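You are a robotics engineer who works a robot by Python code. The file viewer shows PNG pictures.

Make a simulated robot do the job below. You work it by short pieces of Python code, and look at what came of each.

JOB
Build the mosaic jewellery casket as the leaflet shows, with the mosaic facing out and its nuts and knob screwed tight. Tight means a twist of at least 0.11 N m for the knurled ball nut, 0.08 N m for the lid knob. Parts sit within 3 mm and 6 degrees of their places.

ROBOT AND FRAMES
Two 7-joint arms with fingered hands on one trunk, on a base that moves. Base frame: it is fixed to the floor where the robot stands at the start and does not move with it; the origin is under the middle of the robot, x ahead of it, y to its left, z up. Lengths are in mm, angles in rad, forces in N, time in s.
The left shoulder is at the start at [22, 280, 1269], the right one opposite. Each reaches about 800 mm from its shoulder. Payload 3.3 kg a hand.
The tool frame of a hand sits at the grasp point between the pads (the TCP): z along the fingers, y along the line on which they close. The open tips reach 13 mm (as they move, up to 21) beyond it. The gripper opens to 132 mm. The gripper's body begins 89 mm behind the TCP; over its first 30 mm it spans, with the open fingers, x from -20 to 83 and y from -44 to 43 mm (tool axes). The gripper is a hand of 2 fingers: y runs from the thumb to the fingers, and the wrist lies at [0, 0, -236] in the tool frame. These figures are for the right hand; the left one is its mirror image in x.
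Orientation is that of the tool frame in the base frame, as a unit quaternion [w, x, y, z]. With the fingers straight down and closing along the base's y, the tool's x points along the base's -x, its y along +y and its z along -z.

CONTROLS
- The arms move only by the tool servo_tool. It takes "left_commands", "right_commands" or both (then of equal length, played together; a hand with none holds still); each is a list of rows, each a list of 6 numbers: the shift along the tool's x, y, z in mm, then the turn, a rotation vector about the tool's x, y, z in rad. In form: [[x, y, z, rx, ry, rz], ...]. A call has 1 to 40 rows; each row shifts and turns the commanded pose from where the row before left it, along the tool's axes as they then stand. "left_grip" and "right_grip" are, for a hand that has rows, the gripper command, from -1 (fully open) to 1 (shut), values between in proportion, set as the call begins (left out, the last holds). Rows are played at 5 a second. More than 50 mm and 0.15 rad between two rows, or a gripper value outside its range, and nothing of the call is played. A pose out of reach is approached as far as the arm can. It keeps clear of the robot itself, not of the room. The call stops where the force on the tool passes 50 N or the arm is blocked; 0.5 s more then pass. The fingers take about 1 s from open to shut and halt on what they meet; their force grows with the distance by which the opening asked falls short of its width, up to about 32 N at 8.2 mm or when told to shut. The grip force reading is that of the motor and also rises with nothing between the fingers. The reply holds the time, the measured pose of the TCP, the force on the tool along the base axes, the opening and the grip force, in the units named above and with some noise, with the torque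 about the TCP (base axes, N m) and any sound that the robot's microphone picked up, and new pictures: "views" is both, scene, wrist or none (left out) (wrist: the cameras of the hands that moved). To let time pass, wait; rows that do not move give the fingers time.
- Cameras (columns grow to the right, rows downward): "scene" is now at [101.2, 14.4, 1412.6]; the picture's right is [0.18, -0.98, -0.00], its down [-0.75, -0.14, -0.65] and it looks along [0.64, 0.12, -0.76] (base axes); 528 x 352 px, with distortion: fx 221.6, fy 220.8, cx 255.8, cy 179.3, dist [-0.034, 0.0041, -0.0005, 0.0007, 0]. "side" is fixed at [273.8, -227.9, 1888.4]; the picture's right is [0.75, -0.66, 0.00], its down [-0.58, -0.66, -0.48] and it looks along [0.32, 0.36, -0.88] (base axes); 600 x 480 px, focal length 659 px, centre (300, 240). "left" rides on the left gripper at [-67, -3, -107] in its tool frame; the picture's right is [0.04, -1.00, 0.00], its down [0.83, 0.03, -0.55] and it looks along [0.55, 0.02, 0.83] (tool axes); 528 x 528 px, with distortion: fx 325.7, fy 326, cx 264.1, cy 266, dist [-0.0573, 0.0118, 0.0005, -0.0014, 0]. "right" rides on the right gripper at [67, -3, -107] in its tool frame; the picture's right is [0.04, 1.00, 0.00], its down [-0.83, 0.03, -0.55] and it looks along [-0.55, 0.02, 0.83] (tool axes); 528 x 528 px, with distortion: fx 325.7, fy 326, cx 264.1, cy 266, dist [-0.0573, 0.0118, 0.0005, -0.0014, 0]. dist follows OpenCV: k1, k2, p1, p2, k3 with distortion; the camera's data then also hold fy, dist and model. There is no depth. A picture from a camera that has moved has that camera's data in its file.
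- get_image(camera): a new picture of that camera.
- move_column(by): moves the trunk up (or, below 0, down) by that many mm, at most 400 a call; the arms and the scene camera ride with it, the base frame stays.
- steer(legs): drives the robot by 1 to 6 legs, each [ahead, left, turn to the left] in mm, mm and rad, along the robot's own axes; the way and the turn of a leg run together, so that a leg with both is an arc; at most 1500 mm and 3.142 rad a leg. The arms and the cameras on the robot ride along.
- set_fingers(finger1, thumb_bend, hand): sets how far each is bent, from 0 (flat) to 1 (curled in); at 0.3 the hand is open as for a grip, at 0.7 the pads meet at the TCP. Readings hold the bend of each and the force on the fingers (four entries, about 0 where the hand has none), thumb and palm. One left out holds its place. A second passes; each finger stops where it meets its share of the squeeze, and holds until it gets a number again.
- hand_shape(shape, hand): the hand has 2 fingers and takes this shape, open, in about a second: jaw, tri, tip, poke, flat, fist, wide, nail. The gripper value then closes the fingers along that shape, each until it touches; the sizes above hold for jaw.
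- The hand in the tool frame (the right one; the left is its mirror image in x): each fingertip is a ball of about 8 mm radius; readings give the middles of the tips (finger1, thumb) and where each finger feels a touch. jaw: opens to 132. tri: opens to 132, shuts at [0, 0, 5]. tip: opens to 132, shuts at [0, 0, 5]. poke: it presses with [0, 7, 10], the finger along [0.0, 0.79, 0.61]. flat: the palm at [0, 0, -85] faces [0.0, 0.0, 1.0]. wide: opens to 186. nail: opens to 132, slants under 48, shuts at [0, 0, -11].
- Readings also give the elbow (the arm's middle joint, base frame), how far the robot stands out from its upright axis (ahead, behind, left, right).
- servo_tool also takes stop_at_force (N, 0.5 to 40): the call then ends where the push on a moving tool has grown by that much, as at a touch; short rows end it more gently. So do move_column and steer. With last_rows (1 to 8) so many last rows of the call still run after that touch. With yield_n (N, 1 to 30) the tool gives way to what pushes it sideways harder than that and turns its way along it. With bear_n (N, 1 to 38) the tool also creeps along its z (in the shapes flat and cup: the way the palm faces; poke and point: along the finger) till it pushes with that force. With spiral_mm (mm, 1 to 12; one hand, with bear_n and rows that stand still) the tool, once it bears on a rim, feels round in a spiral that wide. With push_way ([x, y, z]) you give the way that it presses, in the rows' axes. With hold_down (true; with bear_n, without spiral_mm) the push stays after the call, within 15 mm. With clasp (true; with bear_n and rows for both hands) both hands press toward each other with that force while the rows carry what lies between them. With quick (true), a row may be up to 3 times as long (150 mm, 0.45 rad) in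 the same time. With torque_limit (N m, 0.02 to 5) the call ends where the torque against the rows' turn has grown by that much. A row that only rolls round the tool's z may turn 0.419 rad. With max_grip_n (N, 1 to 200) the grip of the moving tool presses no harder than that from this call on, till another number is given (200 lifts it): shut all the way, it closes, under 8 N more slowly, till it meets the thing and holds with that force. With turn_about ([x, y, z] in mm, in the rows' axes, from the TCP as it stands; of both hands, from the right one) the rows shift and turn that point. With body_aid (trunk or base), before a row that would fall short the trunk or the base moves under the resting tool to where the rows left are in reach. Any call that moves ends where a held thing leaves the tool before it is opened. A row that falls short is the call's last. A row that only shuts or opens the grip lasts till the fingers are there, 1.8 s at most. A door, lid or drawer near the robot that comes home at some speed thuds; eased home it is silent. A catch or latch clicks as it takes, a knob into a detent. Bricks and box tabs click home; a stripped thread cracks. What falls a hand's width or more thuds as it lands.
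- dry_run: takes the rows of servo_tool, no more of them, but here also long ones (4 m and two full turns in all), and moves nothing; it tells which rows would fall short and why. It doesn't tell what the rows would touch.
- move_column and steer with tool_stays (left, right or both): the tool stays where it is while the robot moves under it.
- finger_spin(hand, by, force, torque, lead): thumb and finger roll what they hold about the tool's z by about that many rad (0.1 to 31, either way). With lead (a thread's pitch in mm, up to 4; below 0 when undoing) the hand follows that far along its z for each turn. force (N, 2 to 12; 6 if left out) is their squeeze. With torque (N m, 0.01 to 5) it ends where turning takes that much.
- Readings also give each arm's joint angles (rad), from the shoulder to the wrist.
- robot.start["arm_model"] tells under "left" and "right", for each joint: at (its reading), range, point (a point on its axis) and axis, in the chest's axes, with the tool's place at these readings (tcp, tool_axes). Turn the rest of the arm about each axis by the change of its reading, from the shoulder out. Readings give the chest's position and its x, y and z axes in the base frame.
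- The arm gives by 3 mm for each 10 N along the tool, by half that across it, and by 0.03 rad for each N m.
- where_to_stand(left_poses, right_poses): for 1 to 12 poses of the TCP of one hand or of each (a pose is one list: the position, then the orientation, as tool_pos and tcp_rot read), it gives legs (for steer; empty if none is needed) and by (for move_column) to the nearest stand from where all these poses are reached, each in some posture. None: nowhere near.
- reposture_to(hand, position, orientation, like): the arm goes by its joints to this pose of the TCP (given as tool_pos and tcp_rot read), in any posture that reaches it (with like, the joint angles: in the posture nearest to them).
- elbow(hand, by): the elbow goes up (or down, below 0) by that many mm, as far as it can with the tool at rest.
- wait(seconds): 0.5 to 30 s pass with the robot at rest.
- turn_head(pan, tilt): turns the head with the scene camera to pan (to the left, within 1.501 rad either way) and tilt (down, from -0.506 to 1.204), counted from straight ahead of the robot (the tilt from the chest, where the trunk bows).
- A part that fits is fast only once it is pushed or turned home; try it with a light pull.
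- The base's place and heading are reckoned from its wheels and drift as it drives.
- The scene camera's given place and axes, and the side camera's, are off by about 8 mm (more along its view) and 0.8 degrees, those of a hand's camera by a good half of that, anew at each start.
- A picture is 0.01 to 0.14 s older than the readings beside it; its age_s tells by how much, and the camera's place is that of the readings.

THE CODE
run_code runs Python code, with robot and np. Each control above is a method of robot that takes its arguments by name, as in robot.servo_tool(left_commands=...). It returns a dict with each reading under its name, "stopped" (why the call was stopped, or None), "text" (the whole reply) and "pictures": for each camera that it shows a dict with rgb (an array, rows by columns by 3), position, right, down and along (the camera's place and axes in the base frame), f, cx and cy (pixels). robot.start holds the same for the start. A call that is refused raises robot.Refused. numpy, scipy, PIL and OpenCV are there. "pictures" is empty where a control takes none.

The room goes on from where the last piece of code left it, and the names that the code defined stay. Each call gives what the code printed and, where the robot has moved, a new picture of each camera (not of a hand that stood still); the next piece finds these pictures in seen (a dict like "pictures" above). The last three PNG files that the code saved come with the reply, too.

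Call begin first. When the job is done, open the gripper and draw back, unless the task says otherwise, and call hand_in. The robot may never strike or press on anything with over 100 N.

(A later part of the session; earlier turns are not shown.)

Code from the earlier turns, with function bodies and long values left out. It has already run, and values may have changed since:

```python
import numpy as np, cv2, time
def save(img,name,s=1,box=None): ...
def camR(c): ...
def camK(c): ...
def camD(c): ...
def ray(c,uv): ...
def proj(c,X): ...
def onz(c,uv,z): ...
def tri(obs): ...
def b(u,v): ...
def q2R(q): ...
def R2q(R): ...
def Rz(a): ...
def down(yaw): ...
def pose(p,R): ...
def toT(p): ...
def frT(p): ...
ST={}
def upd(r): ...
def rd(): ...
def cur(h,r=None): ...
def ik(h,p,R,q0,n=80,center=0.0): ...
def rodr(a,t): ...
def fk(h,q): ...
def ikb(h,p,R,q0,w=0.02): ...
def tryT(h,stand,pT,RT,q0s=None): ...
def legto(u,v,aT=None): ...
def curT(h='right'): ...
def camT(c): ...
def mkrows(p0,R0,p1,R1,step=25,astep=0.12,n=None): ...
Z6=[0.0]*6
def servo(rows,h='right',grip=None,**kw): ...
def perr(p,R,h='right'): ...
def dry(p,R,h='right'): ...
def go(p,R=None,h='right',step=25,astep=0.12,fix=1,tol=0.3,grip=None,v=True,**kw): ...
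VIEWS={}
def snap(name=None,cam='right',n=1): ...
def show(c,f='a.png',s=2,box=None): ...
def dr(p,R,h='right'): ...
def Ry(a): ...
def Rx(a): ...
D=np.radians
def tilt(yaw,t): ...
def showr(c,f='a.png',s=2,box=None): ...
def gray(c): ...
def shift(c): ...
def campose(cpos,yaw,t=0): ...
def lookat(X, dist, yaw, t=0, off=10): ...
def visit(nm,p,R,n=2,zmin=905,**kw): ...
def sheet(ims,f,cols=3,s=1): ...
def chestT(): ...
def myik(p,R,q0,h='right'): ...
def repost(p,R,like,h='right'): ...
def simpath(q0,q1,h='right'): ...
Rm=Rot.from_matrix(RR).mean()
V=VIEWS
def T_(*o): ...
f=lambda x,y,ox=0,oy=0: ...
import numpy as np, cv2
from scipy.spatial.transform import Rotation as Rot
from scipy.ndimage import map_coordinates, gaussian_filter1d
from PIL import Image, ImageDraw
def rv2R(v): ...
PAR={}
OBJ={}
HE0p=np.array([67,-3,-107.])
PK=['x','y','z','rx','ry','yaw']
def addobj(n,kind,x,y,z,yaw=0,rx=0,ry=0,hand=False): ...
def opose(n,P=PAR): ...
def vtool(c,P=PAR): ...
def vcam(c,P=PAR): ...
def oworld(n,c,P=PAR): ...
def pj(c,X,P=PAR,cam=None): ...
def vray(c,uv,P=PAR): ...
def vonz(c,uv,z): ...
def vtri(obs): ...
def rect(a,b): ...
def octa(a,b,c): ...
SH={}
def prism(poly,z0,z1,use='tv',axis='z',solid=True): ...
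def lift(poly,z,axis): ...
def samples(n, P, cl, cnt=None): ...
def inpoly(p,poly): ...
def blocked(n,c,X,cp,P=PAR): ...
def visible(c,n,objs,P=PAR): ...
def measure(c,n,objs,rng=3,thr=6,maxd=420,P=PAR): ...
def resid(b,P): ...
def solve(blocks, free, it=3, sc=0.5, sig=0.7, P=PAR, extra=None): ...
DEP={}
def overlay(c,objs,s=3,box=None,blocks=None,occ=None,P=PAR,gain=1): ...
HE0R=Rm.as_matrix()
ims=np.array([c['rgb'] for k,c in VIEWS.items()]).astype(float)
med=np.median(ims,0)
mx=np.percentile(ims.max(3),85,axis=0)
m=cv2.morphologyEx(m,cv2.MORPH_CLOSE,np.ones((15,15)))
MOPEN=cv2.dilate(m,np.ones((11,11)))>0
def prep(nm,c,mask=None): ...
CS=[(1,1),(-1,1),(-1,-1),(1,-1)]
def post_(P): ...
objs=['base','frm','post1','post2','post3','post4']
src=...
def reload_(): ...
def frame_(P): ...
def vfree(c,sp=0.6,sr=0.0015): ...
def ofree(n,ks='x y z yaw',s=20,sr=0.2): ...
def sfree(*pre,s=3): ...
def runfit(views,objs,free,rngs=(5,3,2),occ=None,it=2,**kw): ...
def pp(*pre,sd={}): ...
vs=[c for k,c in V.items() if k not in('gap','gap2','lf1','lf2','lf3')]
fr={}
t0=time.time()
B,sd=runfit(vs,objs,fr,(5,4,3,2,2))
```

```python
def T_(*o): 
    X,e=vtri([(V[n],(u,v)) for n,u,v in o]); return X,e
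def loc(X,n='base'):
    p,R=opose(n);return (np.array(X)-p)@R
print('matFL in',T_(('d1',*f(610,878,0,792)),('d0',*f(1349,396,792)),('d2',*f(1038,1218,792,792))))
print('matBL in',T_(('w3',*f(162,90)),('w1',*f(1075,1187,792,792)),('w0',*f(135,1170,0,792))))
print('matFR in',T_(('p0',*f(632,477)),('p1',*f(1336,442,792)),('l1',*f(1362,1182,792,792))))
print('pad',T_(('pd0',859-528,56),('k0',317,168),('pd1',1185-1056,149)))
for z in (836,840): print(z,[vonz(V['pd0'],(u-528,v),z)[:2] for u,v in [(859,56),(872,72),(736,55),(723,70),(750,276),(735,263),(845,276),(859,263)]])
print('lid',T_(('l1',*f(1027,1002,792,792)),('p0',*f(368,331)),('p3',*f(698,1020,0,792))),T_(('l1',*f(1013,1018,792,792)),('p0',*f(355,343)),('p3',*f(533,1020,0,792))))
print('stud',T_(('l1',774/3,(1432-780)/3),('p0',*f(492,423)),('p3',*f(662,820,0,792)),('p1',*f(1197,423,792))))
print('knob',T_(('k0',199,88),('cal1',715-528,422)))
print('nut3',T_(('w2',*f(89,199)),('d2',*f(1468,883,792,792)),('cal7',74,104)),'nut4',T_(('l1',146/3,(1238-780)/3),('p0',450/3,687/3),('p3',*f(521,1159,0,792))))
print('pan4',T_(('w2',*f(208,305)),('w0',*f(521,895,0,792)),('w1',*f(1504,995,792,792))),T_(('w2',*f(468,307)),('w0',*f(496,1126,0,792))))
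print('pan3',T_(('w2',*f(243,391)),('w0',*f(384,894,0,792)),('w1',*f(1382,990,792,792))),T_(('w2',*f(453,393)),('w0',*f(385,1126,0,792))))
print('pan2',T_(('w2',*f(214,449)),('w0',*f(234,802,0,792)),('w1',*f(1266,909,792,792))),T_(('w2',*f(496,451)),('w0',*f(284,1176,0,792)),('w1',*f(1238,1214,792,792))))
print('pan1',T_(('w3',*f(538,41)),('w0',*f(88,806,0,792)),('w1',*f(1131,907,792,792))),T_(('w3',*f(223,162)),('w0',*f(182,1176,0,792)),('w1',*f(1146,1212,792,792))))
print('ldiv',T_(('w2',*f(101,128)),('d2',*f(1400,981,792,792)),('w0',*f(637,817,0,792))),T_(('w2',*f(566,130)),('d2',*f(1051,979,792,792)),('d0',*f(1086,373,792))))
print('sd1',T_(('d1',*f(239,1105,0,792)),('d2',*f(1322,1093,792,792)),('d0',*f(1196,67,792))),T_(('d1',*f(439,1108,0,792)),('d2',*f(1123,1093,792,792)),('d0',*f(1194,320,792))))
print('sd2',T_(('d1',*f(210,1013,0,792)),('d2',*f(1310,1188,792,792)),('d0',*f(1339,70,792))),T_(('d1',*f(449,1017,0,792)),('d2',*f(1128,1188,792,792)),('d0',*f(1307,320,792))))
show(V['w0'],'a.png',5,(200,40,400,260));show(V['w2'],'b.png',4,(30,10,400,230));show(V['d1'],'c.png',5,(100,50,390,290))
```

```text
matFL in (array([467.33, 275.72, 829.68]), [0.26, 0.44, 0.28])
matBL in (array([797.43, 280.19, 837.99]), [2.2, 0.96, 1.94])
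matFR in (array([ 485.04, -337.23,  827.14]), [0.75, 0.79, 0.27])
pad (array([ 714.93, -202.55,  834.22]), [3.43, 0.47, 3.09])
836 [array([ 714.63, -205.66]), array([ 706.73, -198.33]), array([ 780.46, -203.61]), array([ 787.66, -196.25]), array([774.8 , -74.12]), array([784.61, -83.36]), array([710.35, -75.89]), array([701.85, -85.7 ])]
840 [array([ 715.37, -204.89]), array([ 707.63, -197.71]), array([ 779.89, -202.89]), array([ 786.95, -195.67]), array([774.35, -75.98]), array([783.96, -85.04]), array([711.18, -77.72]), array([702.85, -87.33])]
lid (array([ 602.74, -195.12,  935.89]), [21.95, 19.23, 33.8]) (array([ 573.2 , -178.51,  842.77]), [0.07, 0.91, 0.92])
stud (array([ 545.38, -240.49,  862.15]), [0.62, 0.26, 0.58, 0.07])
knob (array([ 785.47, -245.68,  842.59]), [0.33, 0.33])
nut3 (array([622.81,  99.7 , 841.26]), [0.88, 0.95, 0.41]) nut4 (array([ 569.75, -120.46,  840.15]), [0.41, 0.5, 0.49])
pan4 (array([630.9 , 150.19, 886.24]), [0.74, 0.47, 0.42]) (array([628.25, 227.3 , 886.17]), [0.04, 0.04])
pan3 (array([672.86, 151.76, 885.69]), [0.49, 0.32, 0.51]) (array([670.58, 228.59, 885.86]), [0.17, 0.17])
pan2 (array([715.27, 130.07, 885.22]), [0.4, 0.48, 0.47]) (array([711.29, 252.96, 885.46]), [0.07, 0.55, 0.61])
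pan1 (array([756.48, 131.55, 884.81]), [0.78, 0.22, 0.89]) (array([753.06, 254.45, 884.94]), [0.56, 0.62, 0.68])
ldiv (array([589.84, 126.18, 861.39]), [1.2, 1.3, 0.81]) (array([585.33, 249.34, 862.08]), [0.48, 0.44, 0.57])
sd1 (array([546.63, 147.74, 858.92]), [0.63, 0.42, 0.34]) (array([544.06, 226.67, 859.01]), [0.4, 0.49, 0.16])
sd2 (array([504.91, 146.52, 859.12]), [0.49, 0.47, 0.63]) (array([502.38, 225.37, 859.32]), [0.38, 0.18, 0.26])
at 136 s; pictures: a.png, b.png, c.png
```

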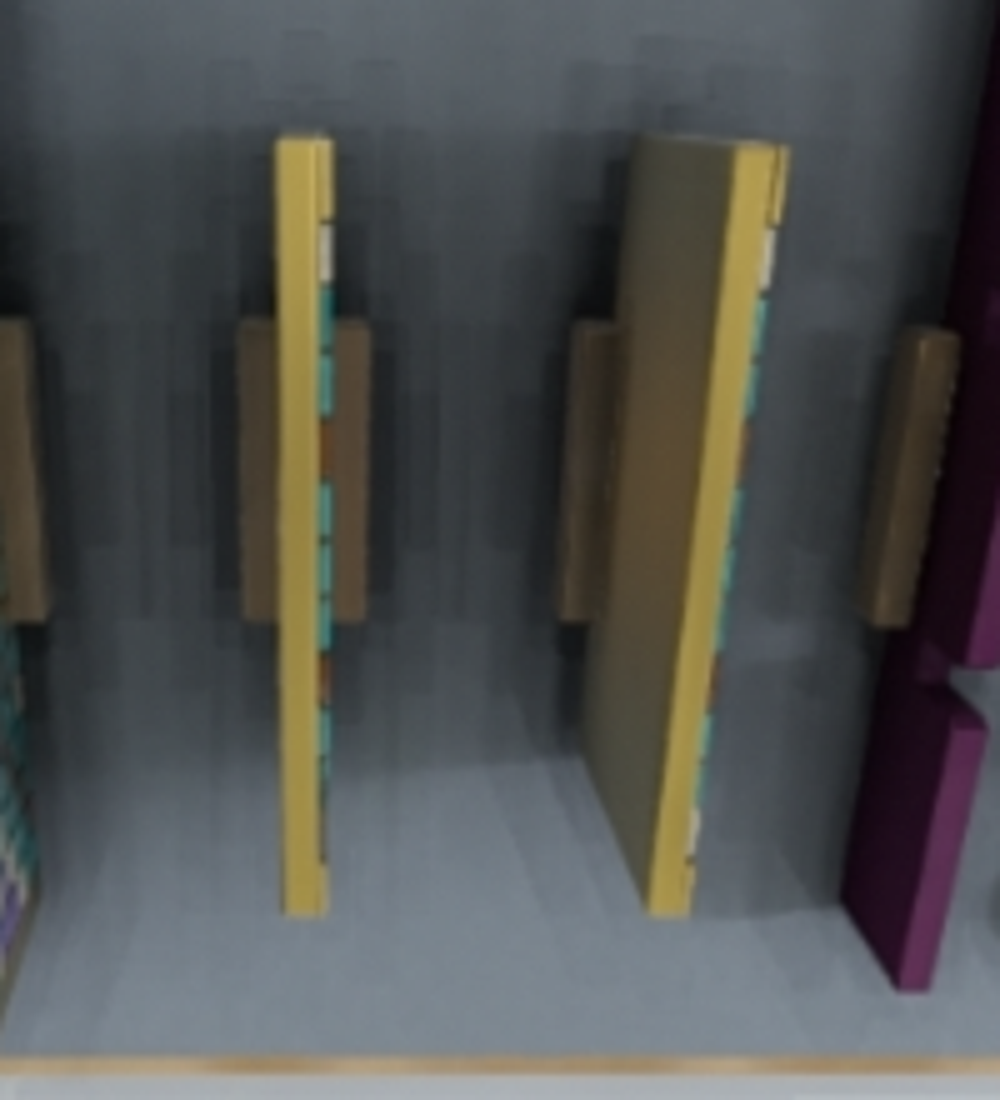

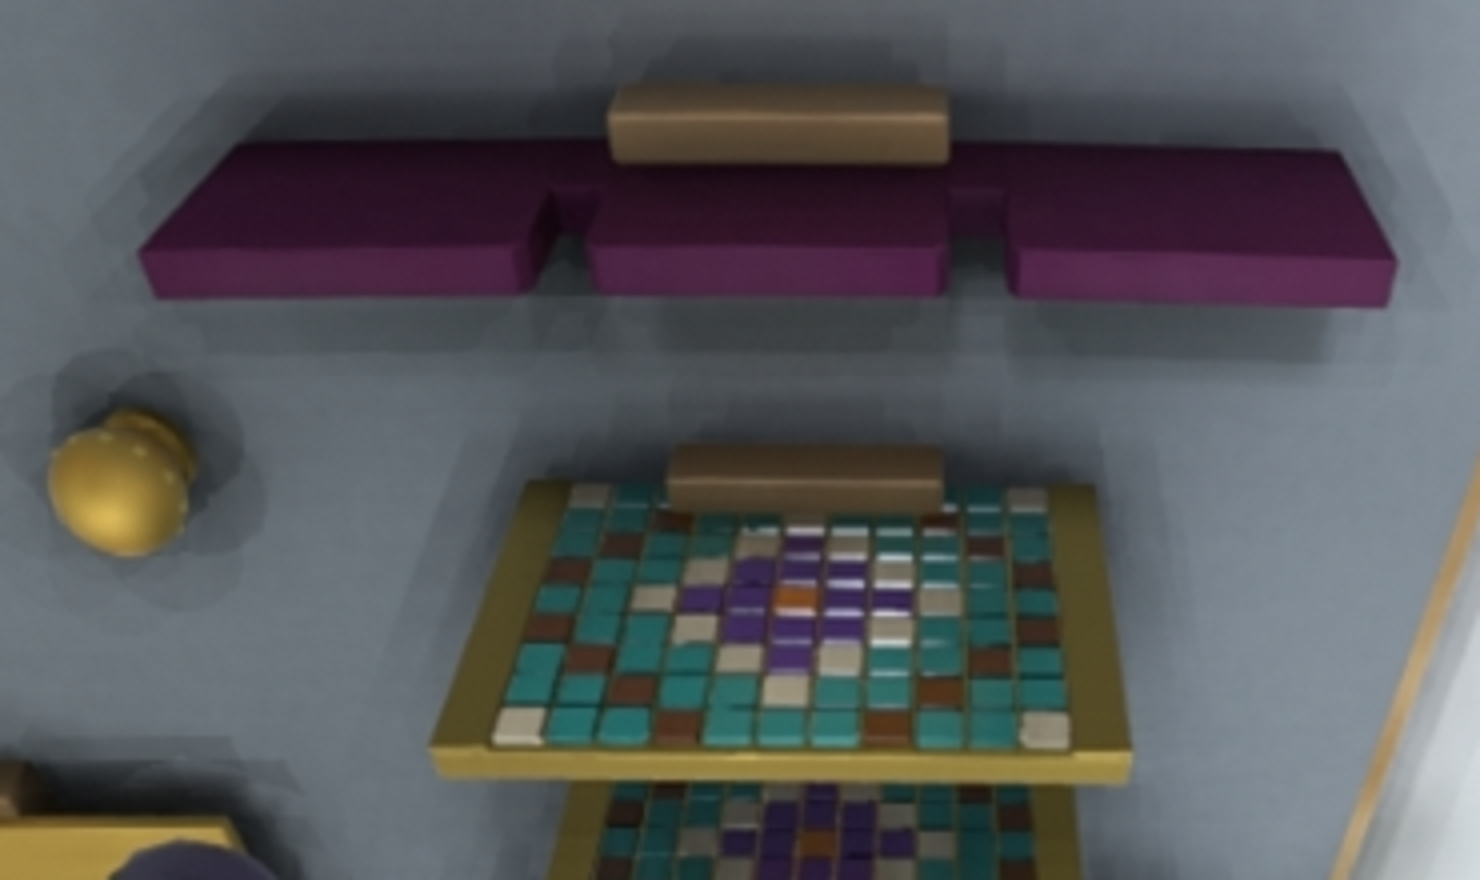

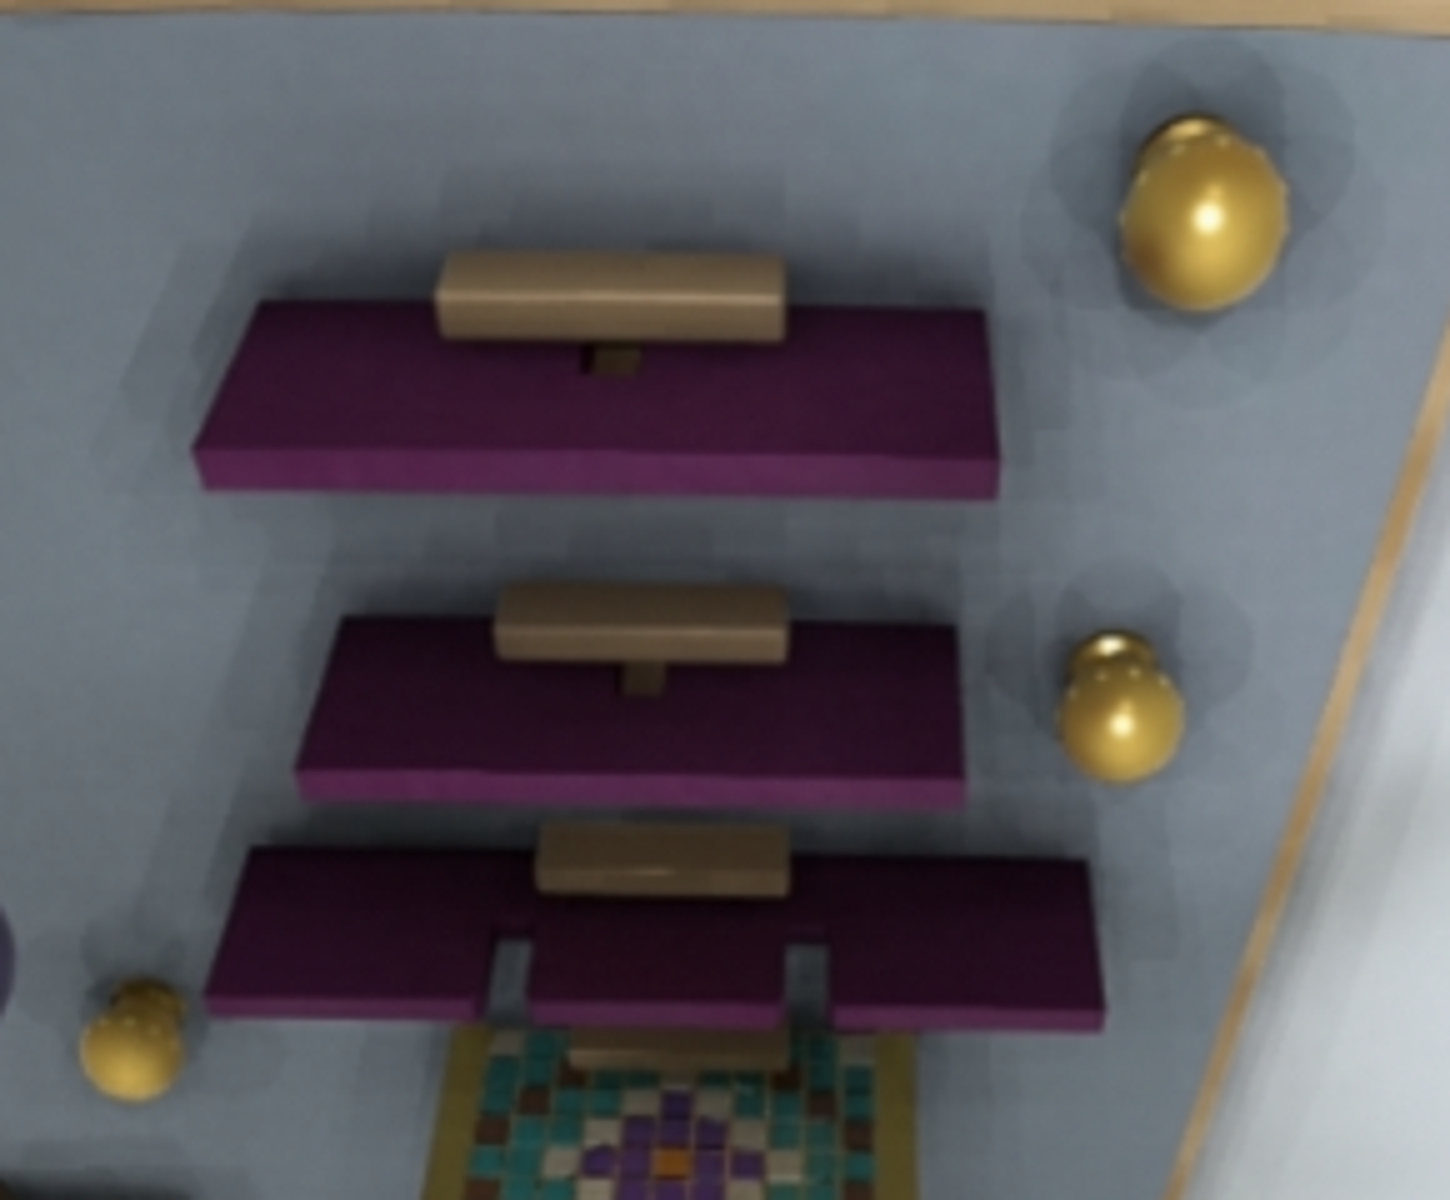

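```python
def frame_(P):
    a,b,ia,ib,t=[P['FRAME.'+k] for k in('a','b','ia','ib','t')]
    return [prism(rect(a,b),-t,0,'t',solid=False),prism(rect(ia,ib),-t,0,'t',solid=False)]+[('circ',(sx*P['ROD.a'],sy*P['ROD.b'],0),P['FRAME.r']) for sx,sy in CS]+\
      [prism(rect((a-ia)/2,b)+[s*(a+ia)/2,0],-t,0,'') for s in(-1,1)]+[prism(rect(ia,(b-ib)/2)+[0,s*(b+ib)/2],-t,0,'') for s in(-1,1)]
SH['frame']=frame_
PAR.update({'FRAME.t':3,'POST.h':56,'ROD.h':66,'PAN.t':2.1,'PAN.h':56,'LPAN.b':61.5,'SPAN.b':38.6,'DIV.t':2.5,'DIV.h':30,'LDIV.b':62,'SDIV.b':39.5,'LDIV.s':21,'DIV.g':2.8,
  'PAD.a':40,'PAD.b':63,'PAD.c':8.5,'PAD.t':3,'LID.a':40,'LID.b':63,'LID.c':6,'LID.t':3,'NUT.r':8,'KNOB.r':11,'MAT.a':167.5,'MAT.b':307})
def pan_(b):
    def f_(P):
        t,h,L=P['PAN.t'],P['PAN.h'],P[b]
        # mosaic faces local -x
        return [prism(rect(t,L),-h,0,'v'),('seg',(t,-L,0),(t,L,0)),('seg',(-t,-L,0),(t,-L,0)),('seg',(-t,L,0),(t,L,0)),('seg',(-t,-L,0),(-t,-L+6,0)),('seg',(-t,L-6,0),(-t,L,0))]
    return f_
SH['lpan']=pan_('LPAN.b');SH['span']=pan_('SPAN.b');DEP['lpan']=DEP['span']=('PAN',)
SH['sdiv']=lambda P:[prism(rect(P['DIV.t'],P['SDIV.b']),-P['DIV.h'],0,'tv')]
def ldiv_(P):
    t,h,L,s,g=P['DIV.t'],P['DIV.h'],P['LDIV.b'],P['LDIV.s'],P['DIV.g']+1
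    o=[prism(rect(t,L),-h,-h/2,''),prism(rect(t,L),-h,0,'v',solid=False)]
    for y0,y1 in[(-L,-s-g),(-s+g,s-g),(s+g,L)]: o.append(prism(rect(t,(y1-y0)/2)+[0,(y0+y1)/2],-h/2,0,'t'))
    return o
SH['ldiv']=ldiv_;DEP['ldiv']=DEP['sdiv']=('DIV',)
SH['pad']=lambda P:[prism(octa(P['PAD.a'],P['PAD.b'],P['PAD.c']),-P['PAD.t'],0,'s')]
SH['lid']=lambda P:[prism(octa(P['LID.a'],P['LID.b'],P['LID.c']),-P['LID.t'],0,'s')]
SH['nut']=lambda P:[('sph',(0,0,0),P['NUT.r'])];SH['knob']=lambda P:[('sph',(0,0,0),P['KNOB.r'])]
y0=0.03
addobj('sp1','span',627.6,188.7,885.7,y0);addobj('sp2','span',669.6,190.1,885.7,y0);addobj('lp1','lpan',711.4,191.5,885.5,y0);addobj('lp2','lpan',753,193,885.3,y0)
addobj('ld','ldiv',585.3,187.6,860,y0);addobj('sd1','sdiv',543,187,859.5,y0);addobj('sd2','sdiv',501.3,185.9,859.5,y0)
addobj('pad','pad',745.3,-140.5,840.5,y0);addobj('lid','lid',545.4,-240.5,843,y0)
addobj('nut1','nut',483,244,841,0);addobj('nut2','nut',546,247.5,841,0);addobj('nut3','nut',622.8,99.7,841,0);addobj('nut4','nut',569.8,-120.5,841,0);addobj('knob','knob',785.5,-245.7,843.5)
addobj('mat','mat',643.9,-26,829.5,y0)
ALL=list(OBJ)
sheet([overlay(V[k],ALL,1.5) for k in('w0','d1','k0','l1')],'a.png',2)
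```

```text
at 136 s; pictures: a.png
```

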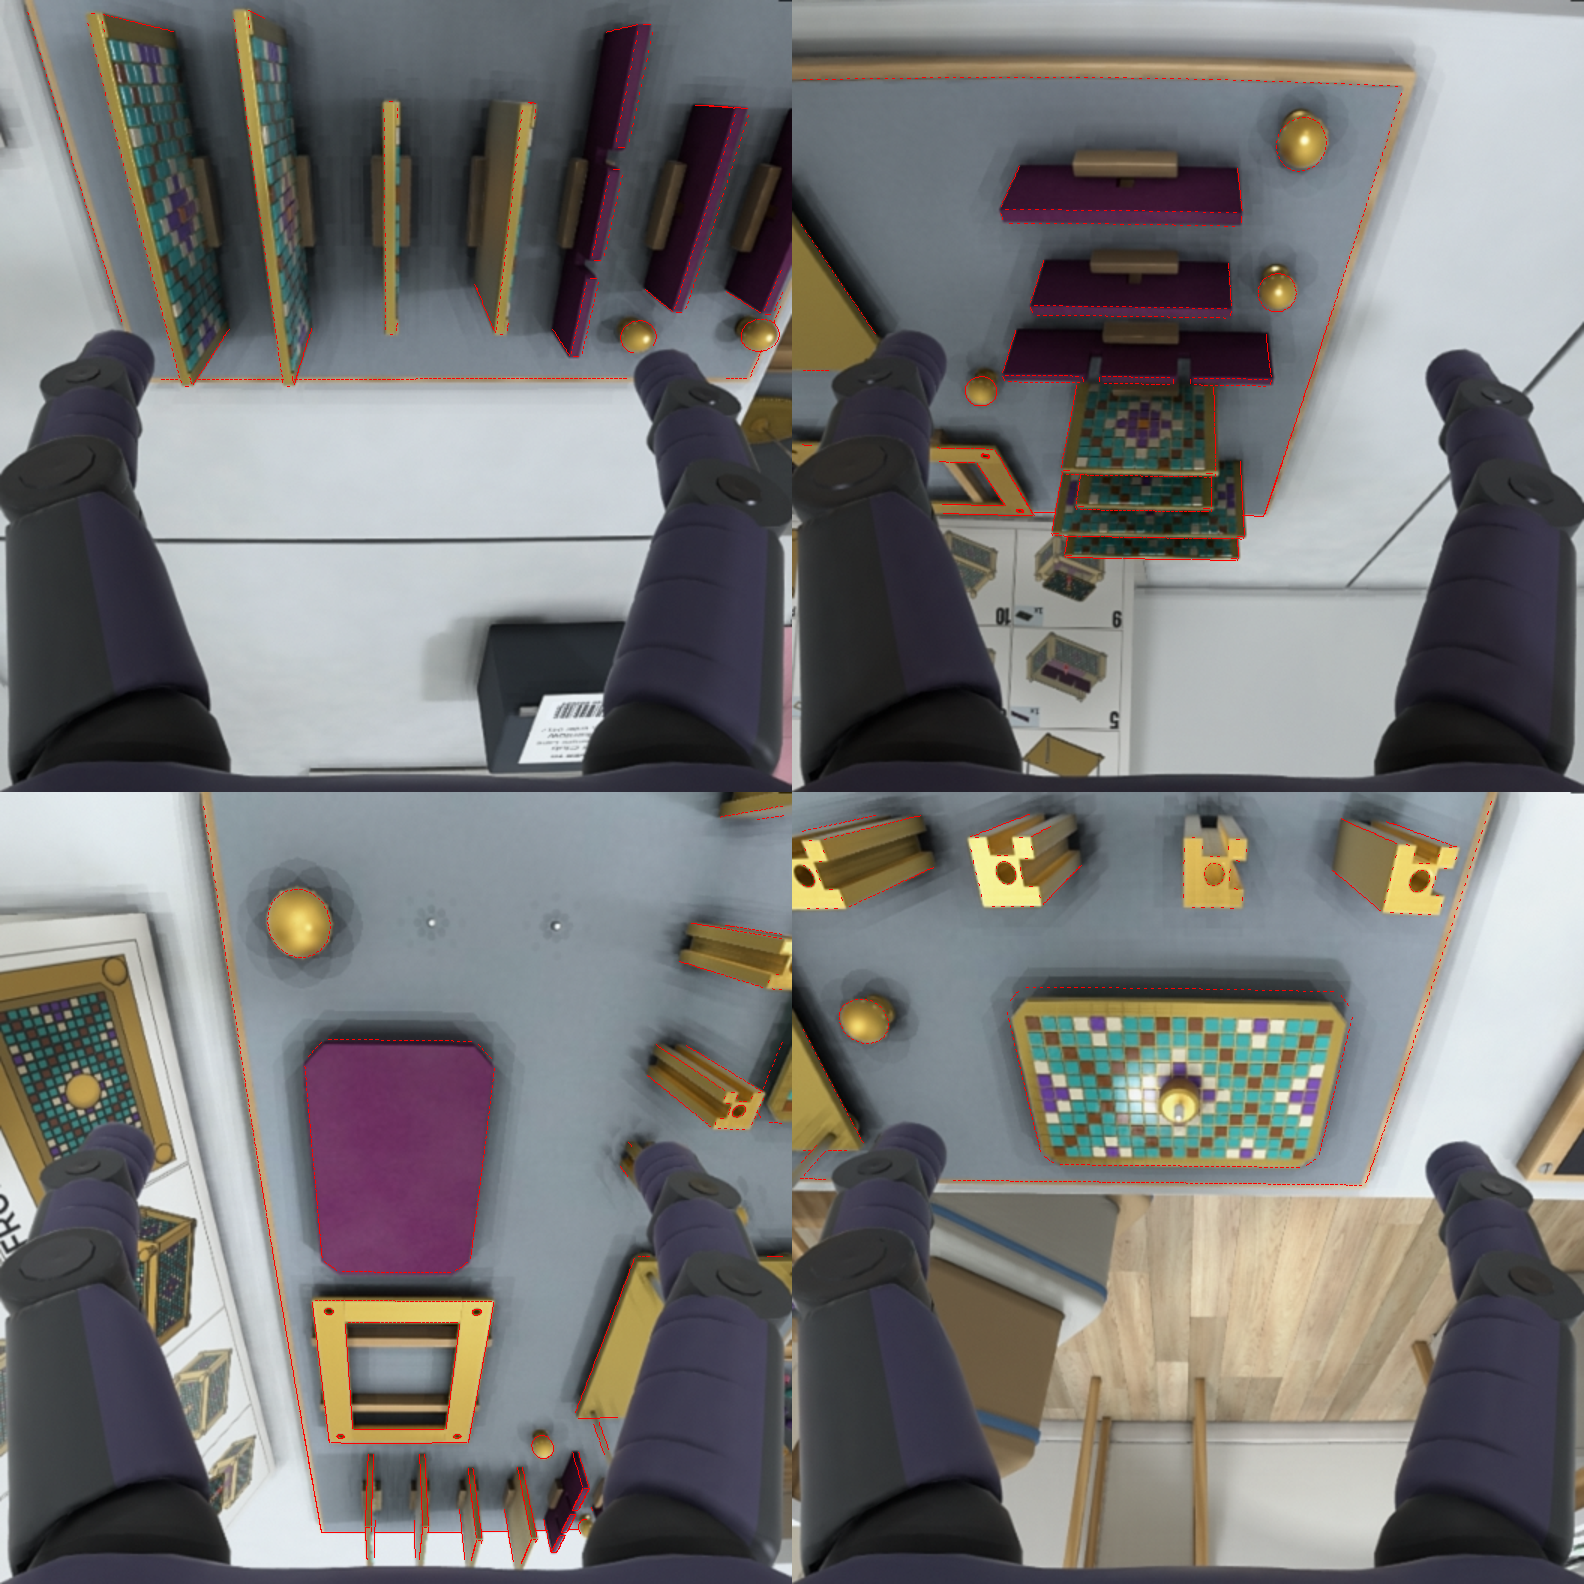

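```python
PAR.update({'LID.a':38.5,'LID.b':61.5})
fr={}
for c in vs: fr.update(vfree(c))
for n in ALL: fr.update(ofree(n,'x y z' if OBJ[n]['kind'] in('nut','knob') else 'x y z yaw'))
for n in('sp1','sp2','lp1','lp2','ld','sd1','sd2'): fr.update(ofree(n,'ry',sr=0.02))
for n in('base','mat'): fr.update(ofree(n,'rx ry',sr=0.005))
fr.update({'he.'+k:(0,4 if i<3 else 0.008) for i,k in enumerate(PK)});fr.update(sfree('PLATE','ROD','FRAME','POST','PAN','LPAN','SPAN','DIV','LDIV','SDIV','PAD','LID','NUT','KNOB','MAT'))
for k in('ROD.h','POST.h','FRAME.t','PAN.h','DIV.h'): fr.pop(k)
fr['cam.f']=(0,0.005);fr['cam.k1']=(0,0.005)
t0=time.time();B,sd=runfit(vs,ALL,fr,(3,2.5,2,1.5),maxd=330);print(time.time()-t0)
pp('he','cam','PLATE','ROD','FRAME','POST','PAN','LPAN','SPAN','DIV','LDIV','SDIV','PAD','LID','NUT','KNOB','MAT',*ALL,sd=sd)
for c in vs: print(c['name'],np.array([PAR[c['name']+'.'+k]*(1 if i<3 else 1000) for i,k in enumerate(PK)]))
sheet([overlay(V[k],ALL,3,(0,0,528,280)) for k in('w0','pd1')],'a.png',1)
```

```text
n 20469 mad px 0.134
60.62390851974487
he x=-2.09(0.16) y=-0.95(0.15) z=-1.79(0.82) rx=-0.0063(0.00037) ry=0.0069(0.00036) yaw=0.0022(0.00078)
cam f=0.0001(0.00045) k1=-0.0001(0.0003)
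PLATE a=51.89(0.047) b=75.05(0.063) t=4.10(0.13)
ROD a=43.01(0.036) b=66.02(0.052) r=1.94(0.013) h=66.00
FRAME a=52.02(0.044) b=75.08(0.06) ia=33.91(0.034) ib=56.84(0.051) t=3.00 r=2.45(0.03)
POST a=6.98(0.012) g=2.84(0.037) d=3.56(0.039) h=56.00 r=2.24(0.023)
PAN t=2.45(0.016) h=56.00
LPAN b=61.88(0.064)
SPAN b=38.91(0.04)
DIV t=2.39(0.012) h=30.00 g=3.04(0.096)
LDIV b=62.50(0.067) s=21.03(0.097)
SDIV b=39.56(0.044)
PAD a=39.25(0.06) b=62.23(0.075) c=8.80(0.13) t=10.37(0.3)
LID a=37.93(0.08) b=60.87(0.084) c=6.89(0.12) t=2.56(0.23)
NUT r=7.90(0.019)
KNOB r=11.45(1.1)
MAT a=167.86(0.13) b=307.75(0.23)
base x=557.24(0.15) y=-17.63(0.14) z=842.49(0.83) rx=0.0005(0.00049) ry=0.0002(0.00056) yaw=0.0291(0.00077)
frm x=736.17(0.16) y=17.59(0.16) z=842.67(0.82) rx=0.0000 ry=0.0000 yaw=0.0290(0.0008)
post1 x=626.13(0.17) y=-150.72(0.18) z=885.94(0.82) rx=0.0000 ry=0.0000 yaw=0.0182(0.0041)
post2 x=627.53(0.19) y=-198.69(0.2) z=885.88(0.82) rx=0.0000 ry=0.0000 yaw=0.0359(0.0037)
post3 x=628.99(0.22) y=-246.61(0.23) z=885.96(0.84) rx=0.0000 ry=0.0000 yaw=0.0190(0.0053)
post4 x=630.49(0.25) y=-294.55(0.26) z=886.01(0.84) rx=0.0000 ry=0.0000 yaw=0.0223(0.0049)
sp1 x=627.14(0.21) y=189.49(0.19) z=885.33(0.82) rx=0.0000 ry=-0.0009(0.0016) yaw=0.0290(0.0011)
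sp2 x=669.19(0.21) y=190.66(0.2) z=885.34(0.82) rx=0.0000 ry=0.0005(0.0017) yaw=0.0292(0.0012)
lp1 x=711.15(0.22) y=191.87(0.21) z=885.38(0.82) rx=0.0000 ry=-0.0008(0.0016) yaw=0.0279(0.00093)
lp2 x=753.18(0.23) y=193.15(0.23) z=885.06(0.82) rx=0.0000 ry=0.0003(0.002) yaw=0.0284(0.00099)
ld x=585.26(0.21) y=188.30(0.2) z=859.61(0.82) rx=0.0000 ry=-0.0008(0.0027) yaw=0.0290(0.00086)
sd1 x=543.22(0.22) y=187.08(0.2) z=859.72(0.82) rx=0.0000 ry=-0.0003(0.0033) yaw=0.0287(0.0012)
sd2 x=501.28(0.23) y=185.89(0.21) z=859.74(0.82) rx=0.0000 ry=0.0010(0.0037) yaw=0.0297(0.0013)
pad x=745.49(0.19) y=-141.09(0.2) z=844.78(0.83) rx=0.0000 ry=0.0000 yaw=0.0281(0.0013)
lid x=545.00(0.23) y=-240.35(0.23) z=845.58(0.84) rx=0.0000 ry=0.0000 yaw=0.0300(0.0013)
nut1 x=482.38(0.27) y=244.63(0.26) z=840.88(0.84) rx=0.0000 ry=0.0000 yaw=0.0000
nut2 x=545.53(0.26) y=247.98(0.25) z=840.44(0.84) rx=0.0000 ry=0.0000 yaw=0.0000
nut3 x=622.60(0.17) y=99.79(0.16) z=840.87(0.82) rx=0.0000 ry=0.0000 yaw=0.0000
nut4 x=569.80(0.17) y=-120.70(0.17) z=840.89(0.83) rx=0.0000 ry=0.0000 yaw=0.0000
knob x=785.04(3.1) y=-245.96(1.5) z=844.56(18) rx=0.0000 ry=0.0000 yaw=0.0000
mat x=644.32(0.14) y=-26.60(0.15) z=828.84(0.83) rx=-0.0002(0.00036) ry=0.0030(0.00048) yaw=0.0293(0.00074)
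v_cal0 [ 0.33  0.03  0.04 -0.64  0.07 -0.18]
v_cal1 [-0.24 -0.01  0.15 -0.27  0.51  0.09]
v_cal3 [ 0.45 -0.22 -0.26 -0.05 -0.35 -0.43]
v_cal4 [-0.14  0.01 -0.15  1.08  0.2   1.19]
v_cal5 [ 0.51 -0.47 -0.58  0.19 -0.98  0.31]
v_cal6 [-0.18 -0.44  0.12  0.93 -1.43 -1.14]
v_cal7 [-0.15  0.6   1.01 -0.76  1.47 -0.52]
v_cal8 [ 0.38  0.06  0.16  0.42  0.75 -0.95]
v_cal9 [-0.45 -0.75  0.64 -1.65 -0.17 -0.96]
v_p0 [ 0.01  0.28  0.17 -0.02  0.37  0.67]
v_p1 [-0.22  0.18 -0.24  0.89 -4.09  0.11]
v_p3 [ 0.05  0.02 -0.18  0.86  0.49 -0.35]
v_l1 [ 0.32  0.04  0.04  0.64 -0.34 -0.15]
v_k0 [-0.58  0.52 -0.14 -0.22  1.06  1.83]
v_pd0 [-0.49 -0.4  -0.22 -1.22  0.65  1.03]
v_pd1 [ 0.03  0.13 -0.3   1.34 -0.59  1.6 ]
v_f0 [ 0.43 -0.21 -0.38  0.26 -0.32 -0.98]
v_f1 [ 0.37 -0.22  0.59 -0.56  0.94 -1.59]
v_w0 [-0.19  0.26  0.85 -0.53 -0.61 -0.01]
v_w1 [-0.22  0.11 -0.71 -1.    0.33 -0.86]
v_w2 [ 0.03  0.71 -0.28 -0.44 -0.51  0.7 ]
v_d0 [-0.16  0.09  0.26  0.1   0.64  0.2 ]
v_d1 [-0.1  -0.34 -0.33 -0.78  0.7  -0.34]
v_d2 [ 0.12  0.29 -0.23  0.93  0.83  0.66]
v_w3 [ 0.08 -0.28 -0.03  0.04  0.75 -0.45]
at 136 s; pictures: a.png
```

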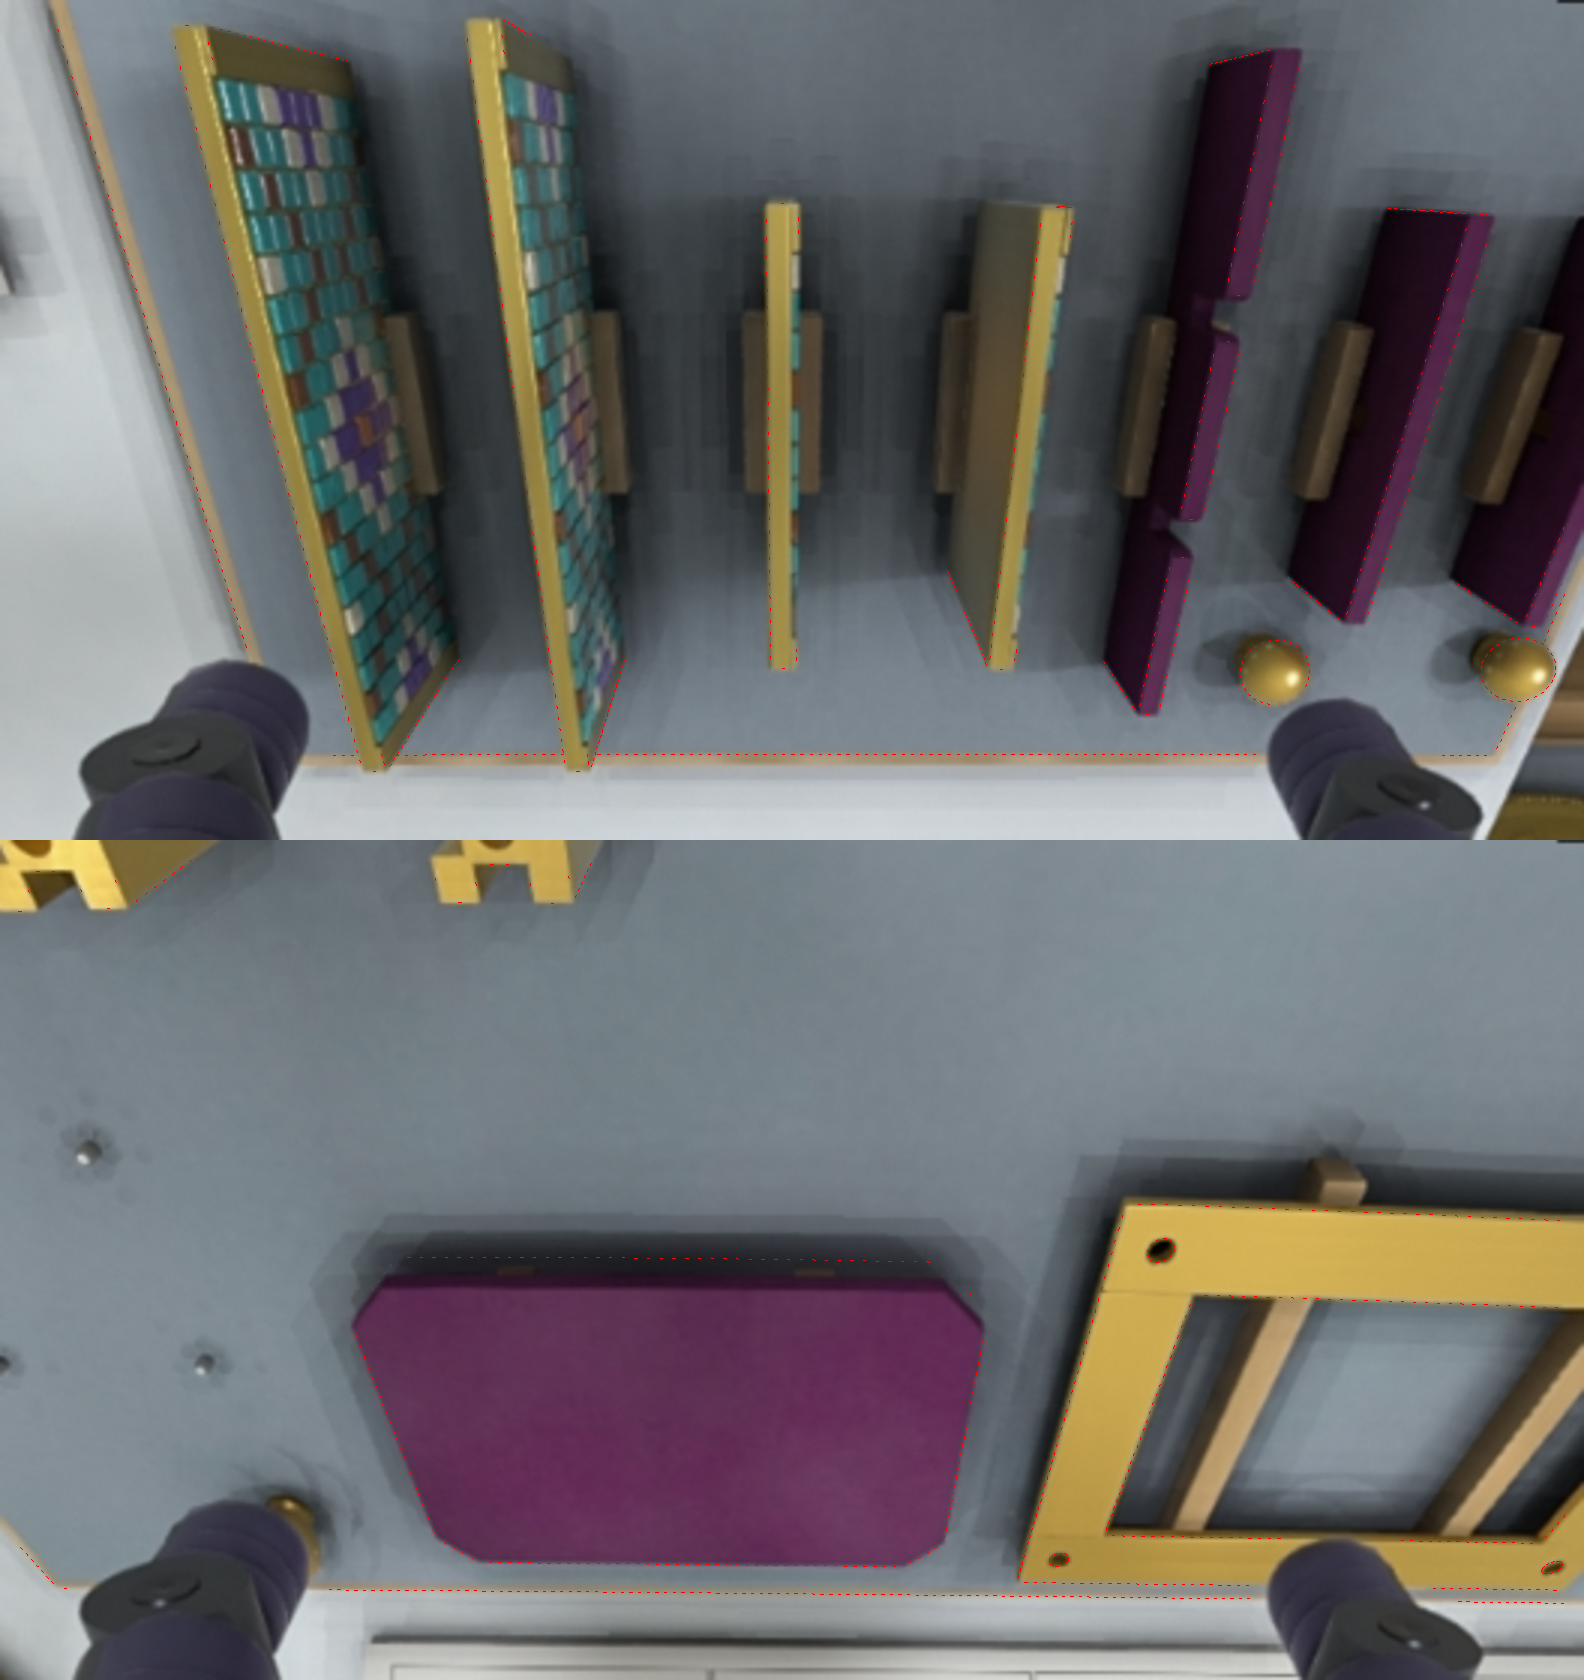

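```python
SH['pad']=lambda P:[prism(octa(P['PAD.a'],P['PAD.b'],P['PAD.c']),-P['PAD.t'],0,'t')]
PAR.update({'PAD.t':4,'pad.z':843.6,'MAT.a':165.6,'mat.x':642.2,'mat.z':829.5,'mat.rx':0,'mat.ry':0,'base.rx':0,'base.ry':0,'cam.f':0,'cam.k1':0})
for n in('sp1','sp2','lp1','lp2','ld','sd1','sd2'): PAR[n+'.ry']=0;fr.pop(n+'.ry')
for k in('PAD.t','mat.rx','mat.ry','base.rx','base.ry','cam.f','cam.k1'): fr.pop(k)
B,sd=runfit(vs,ALL,fr,(2,1.5),maxd=330)
pp('he','PAD','LID','MAT','base','pad','mat','frm','lid','post1','sp1',sd=sd)
go([600,30,1010],down(D(0)),fix=0)
FING={};out=[];out2=[]
for shp,gs in [('jaw',(-1,-0.3,0.3,0.7,0.9)),('tip',(0.3,0.7)),('nail',(0.3,0.7))]:
    upd(robot.hand_shape(shape=shp,hand='right'))
    for g in gs:
        servo([Z6,Z6],grip=g);c=snap(n=2);FING[shp,g]=(c,np.array(ST['right_fingertips']));out.append(c['rgb']);out2.append(snap(cam='scene')['rgb'][20:200,200:340])
        print(shp,g,ST['right_finger_gap'],ST['right_fingertips'],ST['right_bend'],ST['right_grasp_force'])
sheet(out,'a.png',3);sheet(out2,'b.png',5,2.2)
upd(robot.hand_shape(shape='jaw',hand='right'));
```

```text
n 20523 mad px 0.131
he x=-2.12(0.15) y=-0.92(0.15) z=-1.81(0.82) rx=-0.0061(0.00035) ry=0.0070(0.00035) yaw=0.0021(0.00078)
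PAD a=39.22(0.043) b=62.25(0.06) c=8.73(0.096) t=4.00
LID a=37.88(0.08) b=60.82(0.084) c=6.86(0.12) t=2.74(0.23)
MAT a=166.07(0.12) b=307.59(0.23)
base x=557.24(0.15) y=-17.64(0.14) z=842.49(0.82) rx=0.0000 ry=0.0000 yaw=0.0291(0.00076)
pad x=745.55(0.19) y=-141.19(0.2) z=844.86(0.82) rx=0.0000 ry=0.0000 yaw=0.0297(0.0011)
mat x=642.53(0.14) y=-26.69(0.15) z=829.32(0.82) rx=0.0000 ry=0.0000 yaw=0.0291(0.00074)
frm x=736.19(0.16) y=17.58(0.16) z=842.66(0.82) rx=0.0000 ry=0.0000 yaw=0.0292(0.00079)
lid x=545.03(0.23) y=-240.34(0.23) z=845.78(0.84) rx=0.0000 ry=0.0000 yaw=0.0302(0.0012)
post1 x=626.12(0.17) y=-150.74(0.17) z=886.00(0.82) rx=0.0000 ry=0.0000 yaw=0.0196(0.0041)
sp1 x=627.13(0.21) y=189.50(0.19) z=885.32(0.82) rx=0.0000 ry=0.0000 yaw=0.0293(0.0011)
at [ 600.84   27.03 1009.1 ] err [-0.84  2.97  0.9 ] [-4. -1. -3.] q [ 2.18  1.04 -2.18  2.09 -1.36  0.21  1.87]
jaw -1 132.1 [[0.6, 74.1, 4.8], [0.3, -74.5, 5.2]] [0.3, 0.3] 0.1
jaw -0.3 84.0 [[-0.5, 50.4, 4.8], [-0.5, -51.2, 4.8]] [0.44, 0.45] 0.0
jaw 0.3 46.3 [[-0.2, 30.4, 5.2], [-0.1, -32.3, 4.8]] [0.56, 0.56] 0.0
jaw 0.7 17.6 [[0.5, 16.0, 5.3], [-0.7, -18.1, 5.4]] [0.65, 0.65] 0.1
jaw 0.9 6.1 [[-0.9, 9.7, 4.6], [0.4, -11.2, 5.2]] [0.69, 0.69] 0.1
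tip 0.3 45.7 [[-0.1, 30.7, 5.3], [0.4, -30.5, 5.8]] [0.56, 0.56] 0.0
tip 0.7 17.7 [[-0.5, 17.5, 4.3], [0.1, -18.1, 5.1]] [0.65, 0.64] 0.2
nail 0.3 47.4 [[0.7, 30.4, -10.8], [0.3, -31.9, -10.3]] [0.6, 0.42] 0.0
nail 0.7 16.6 [[0.0, 16.3, -10.7], [-0.2, -18.1, -10.8]] [0.71, 0.54] 0.2
at 159 s; pictures: scene, right, side, a.png, b.png
```

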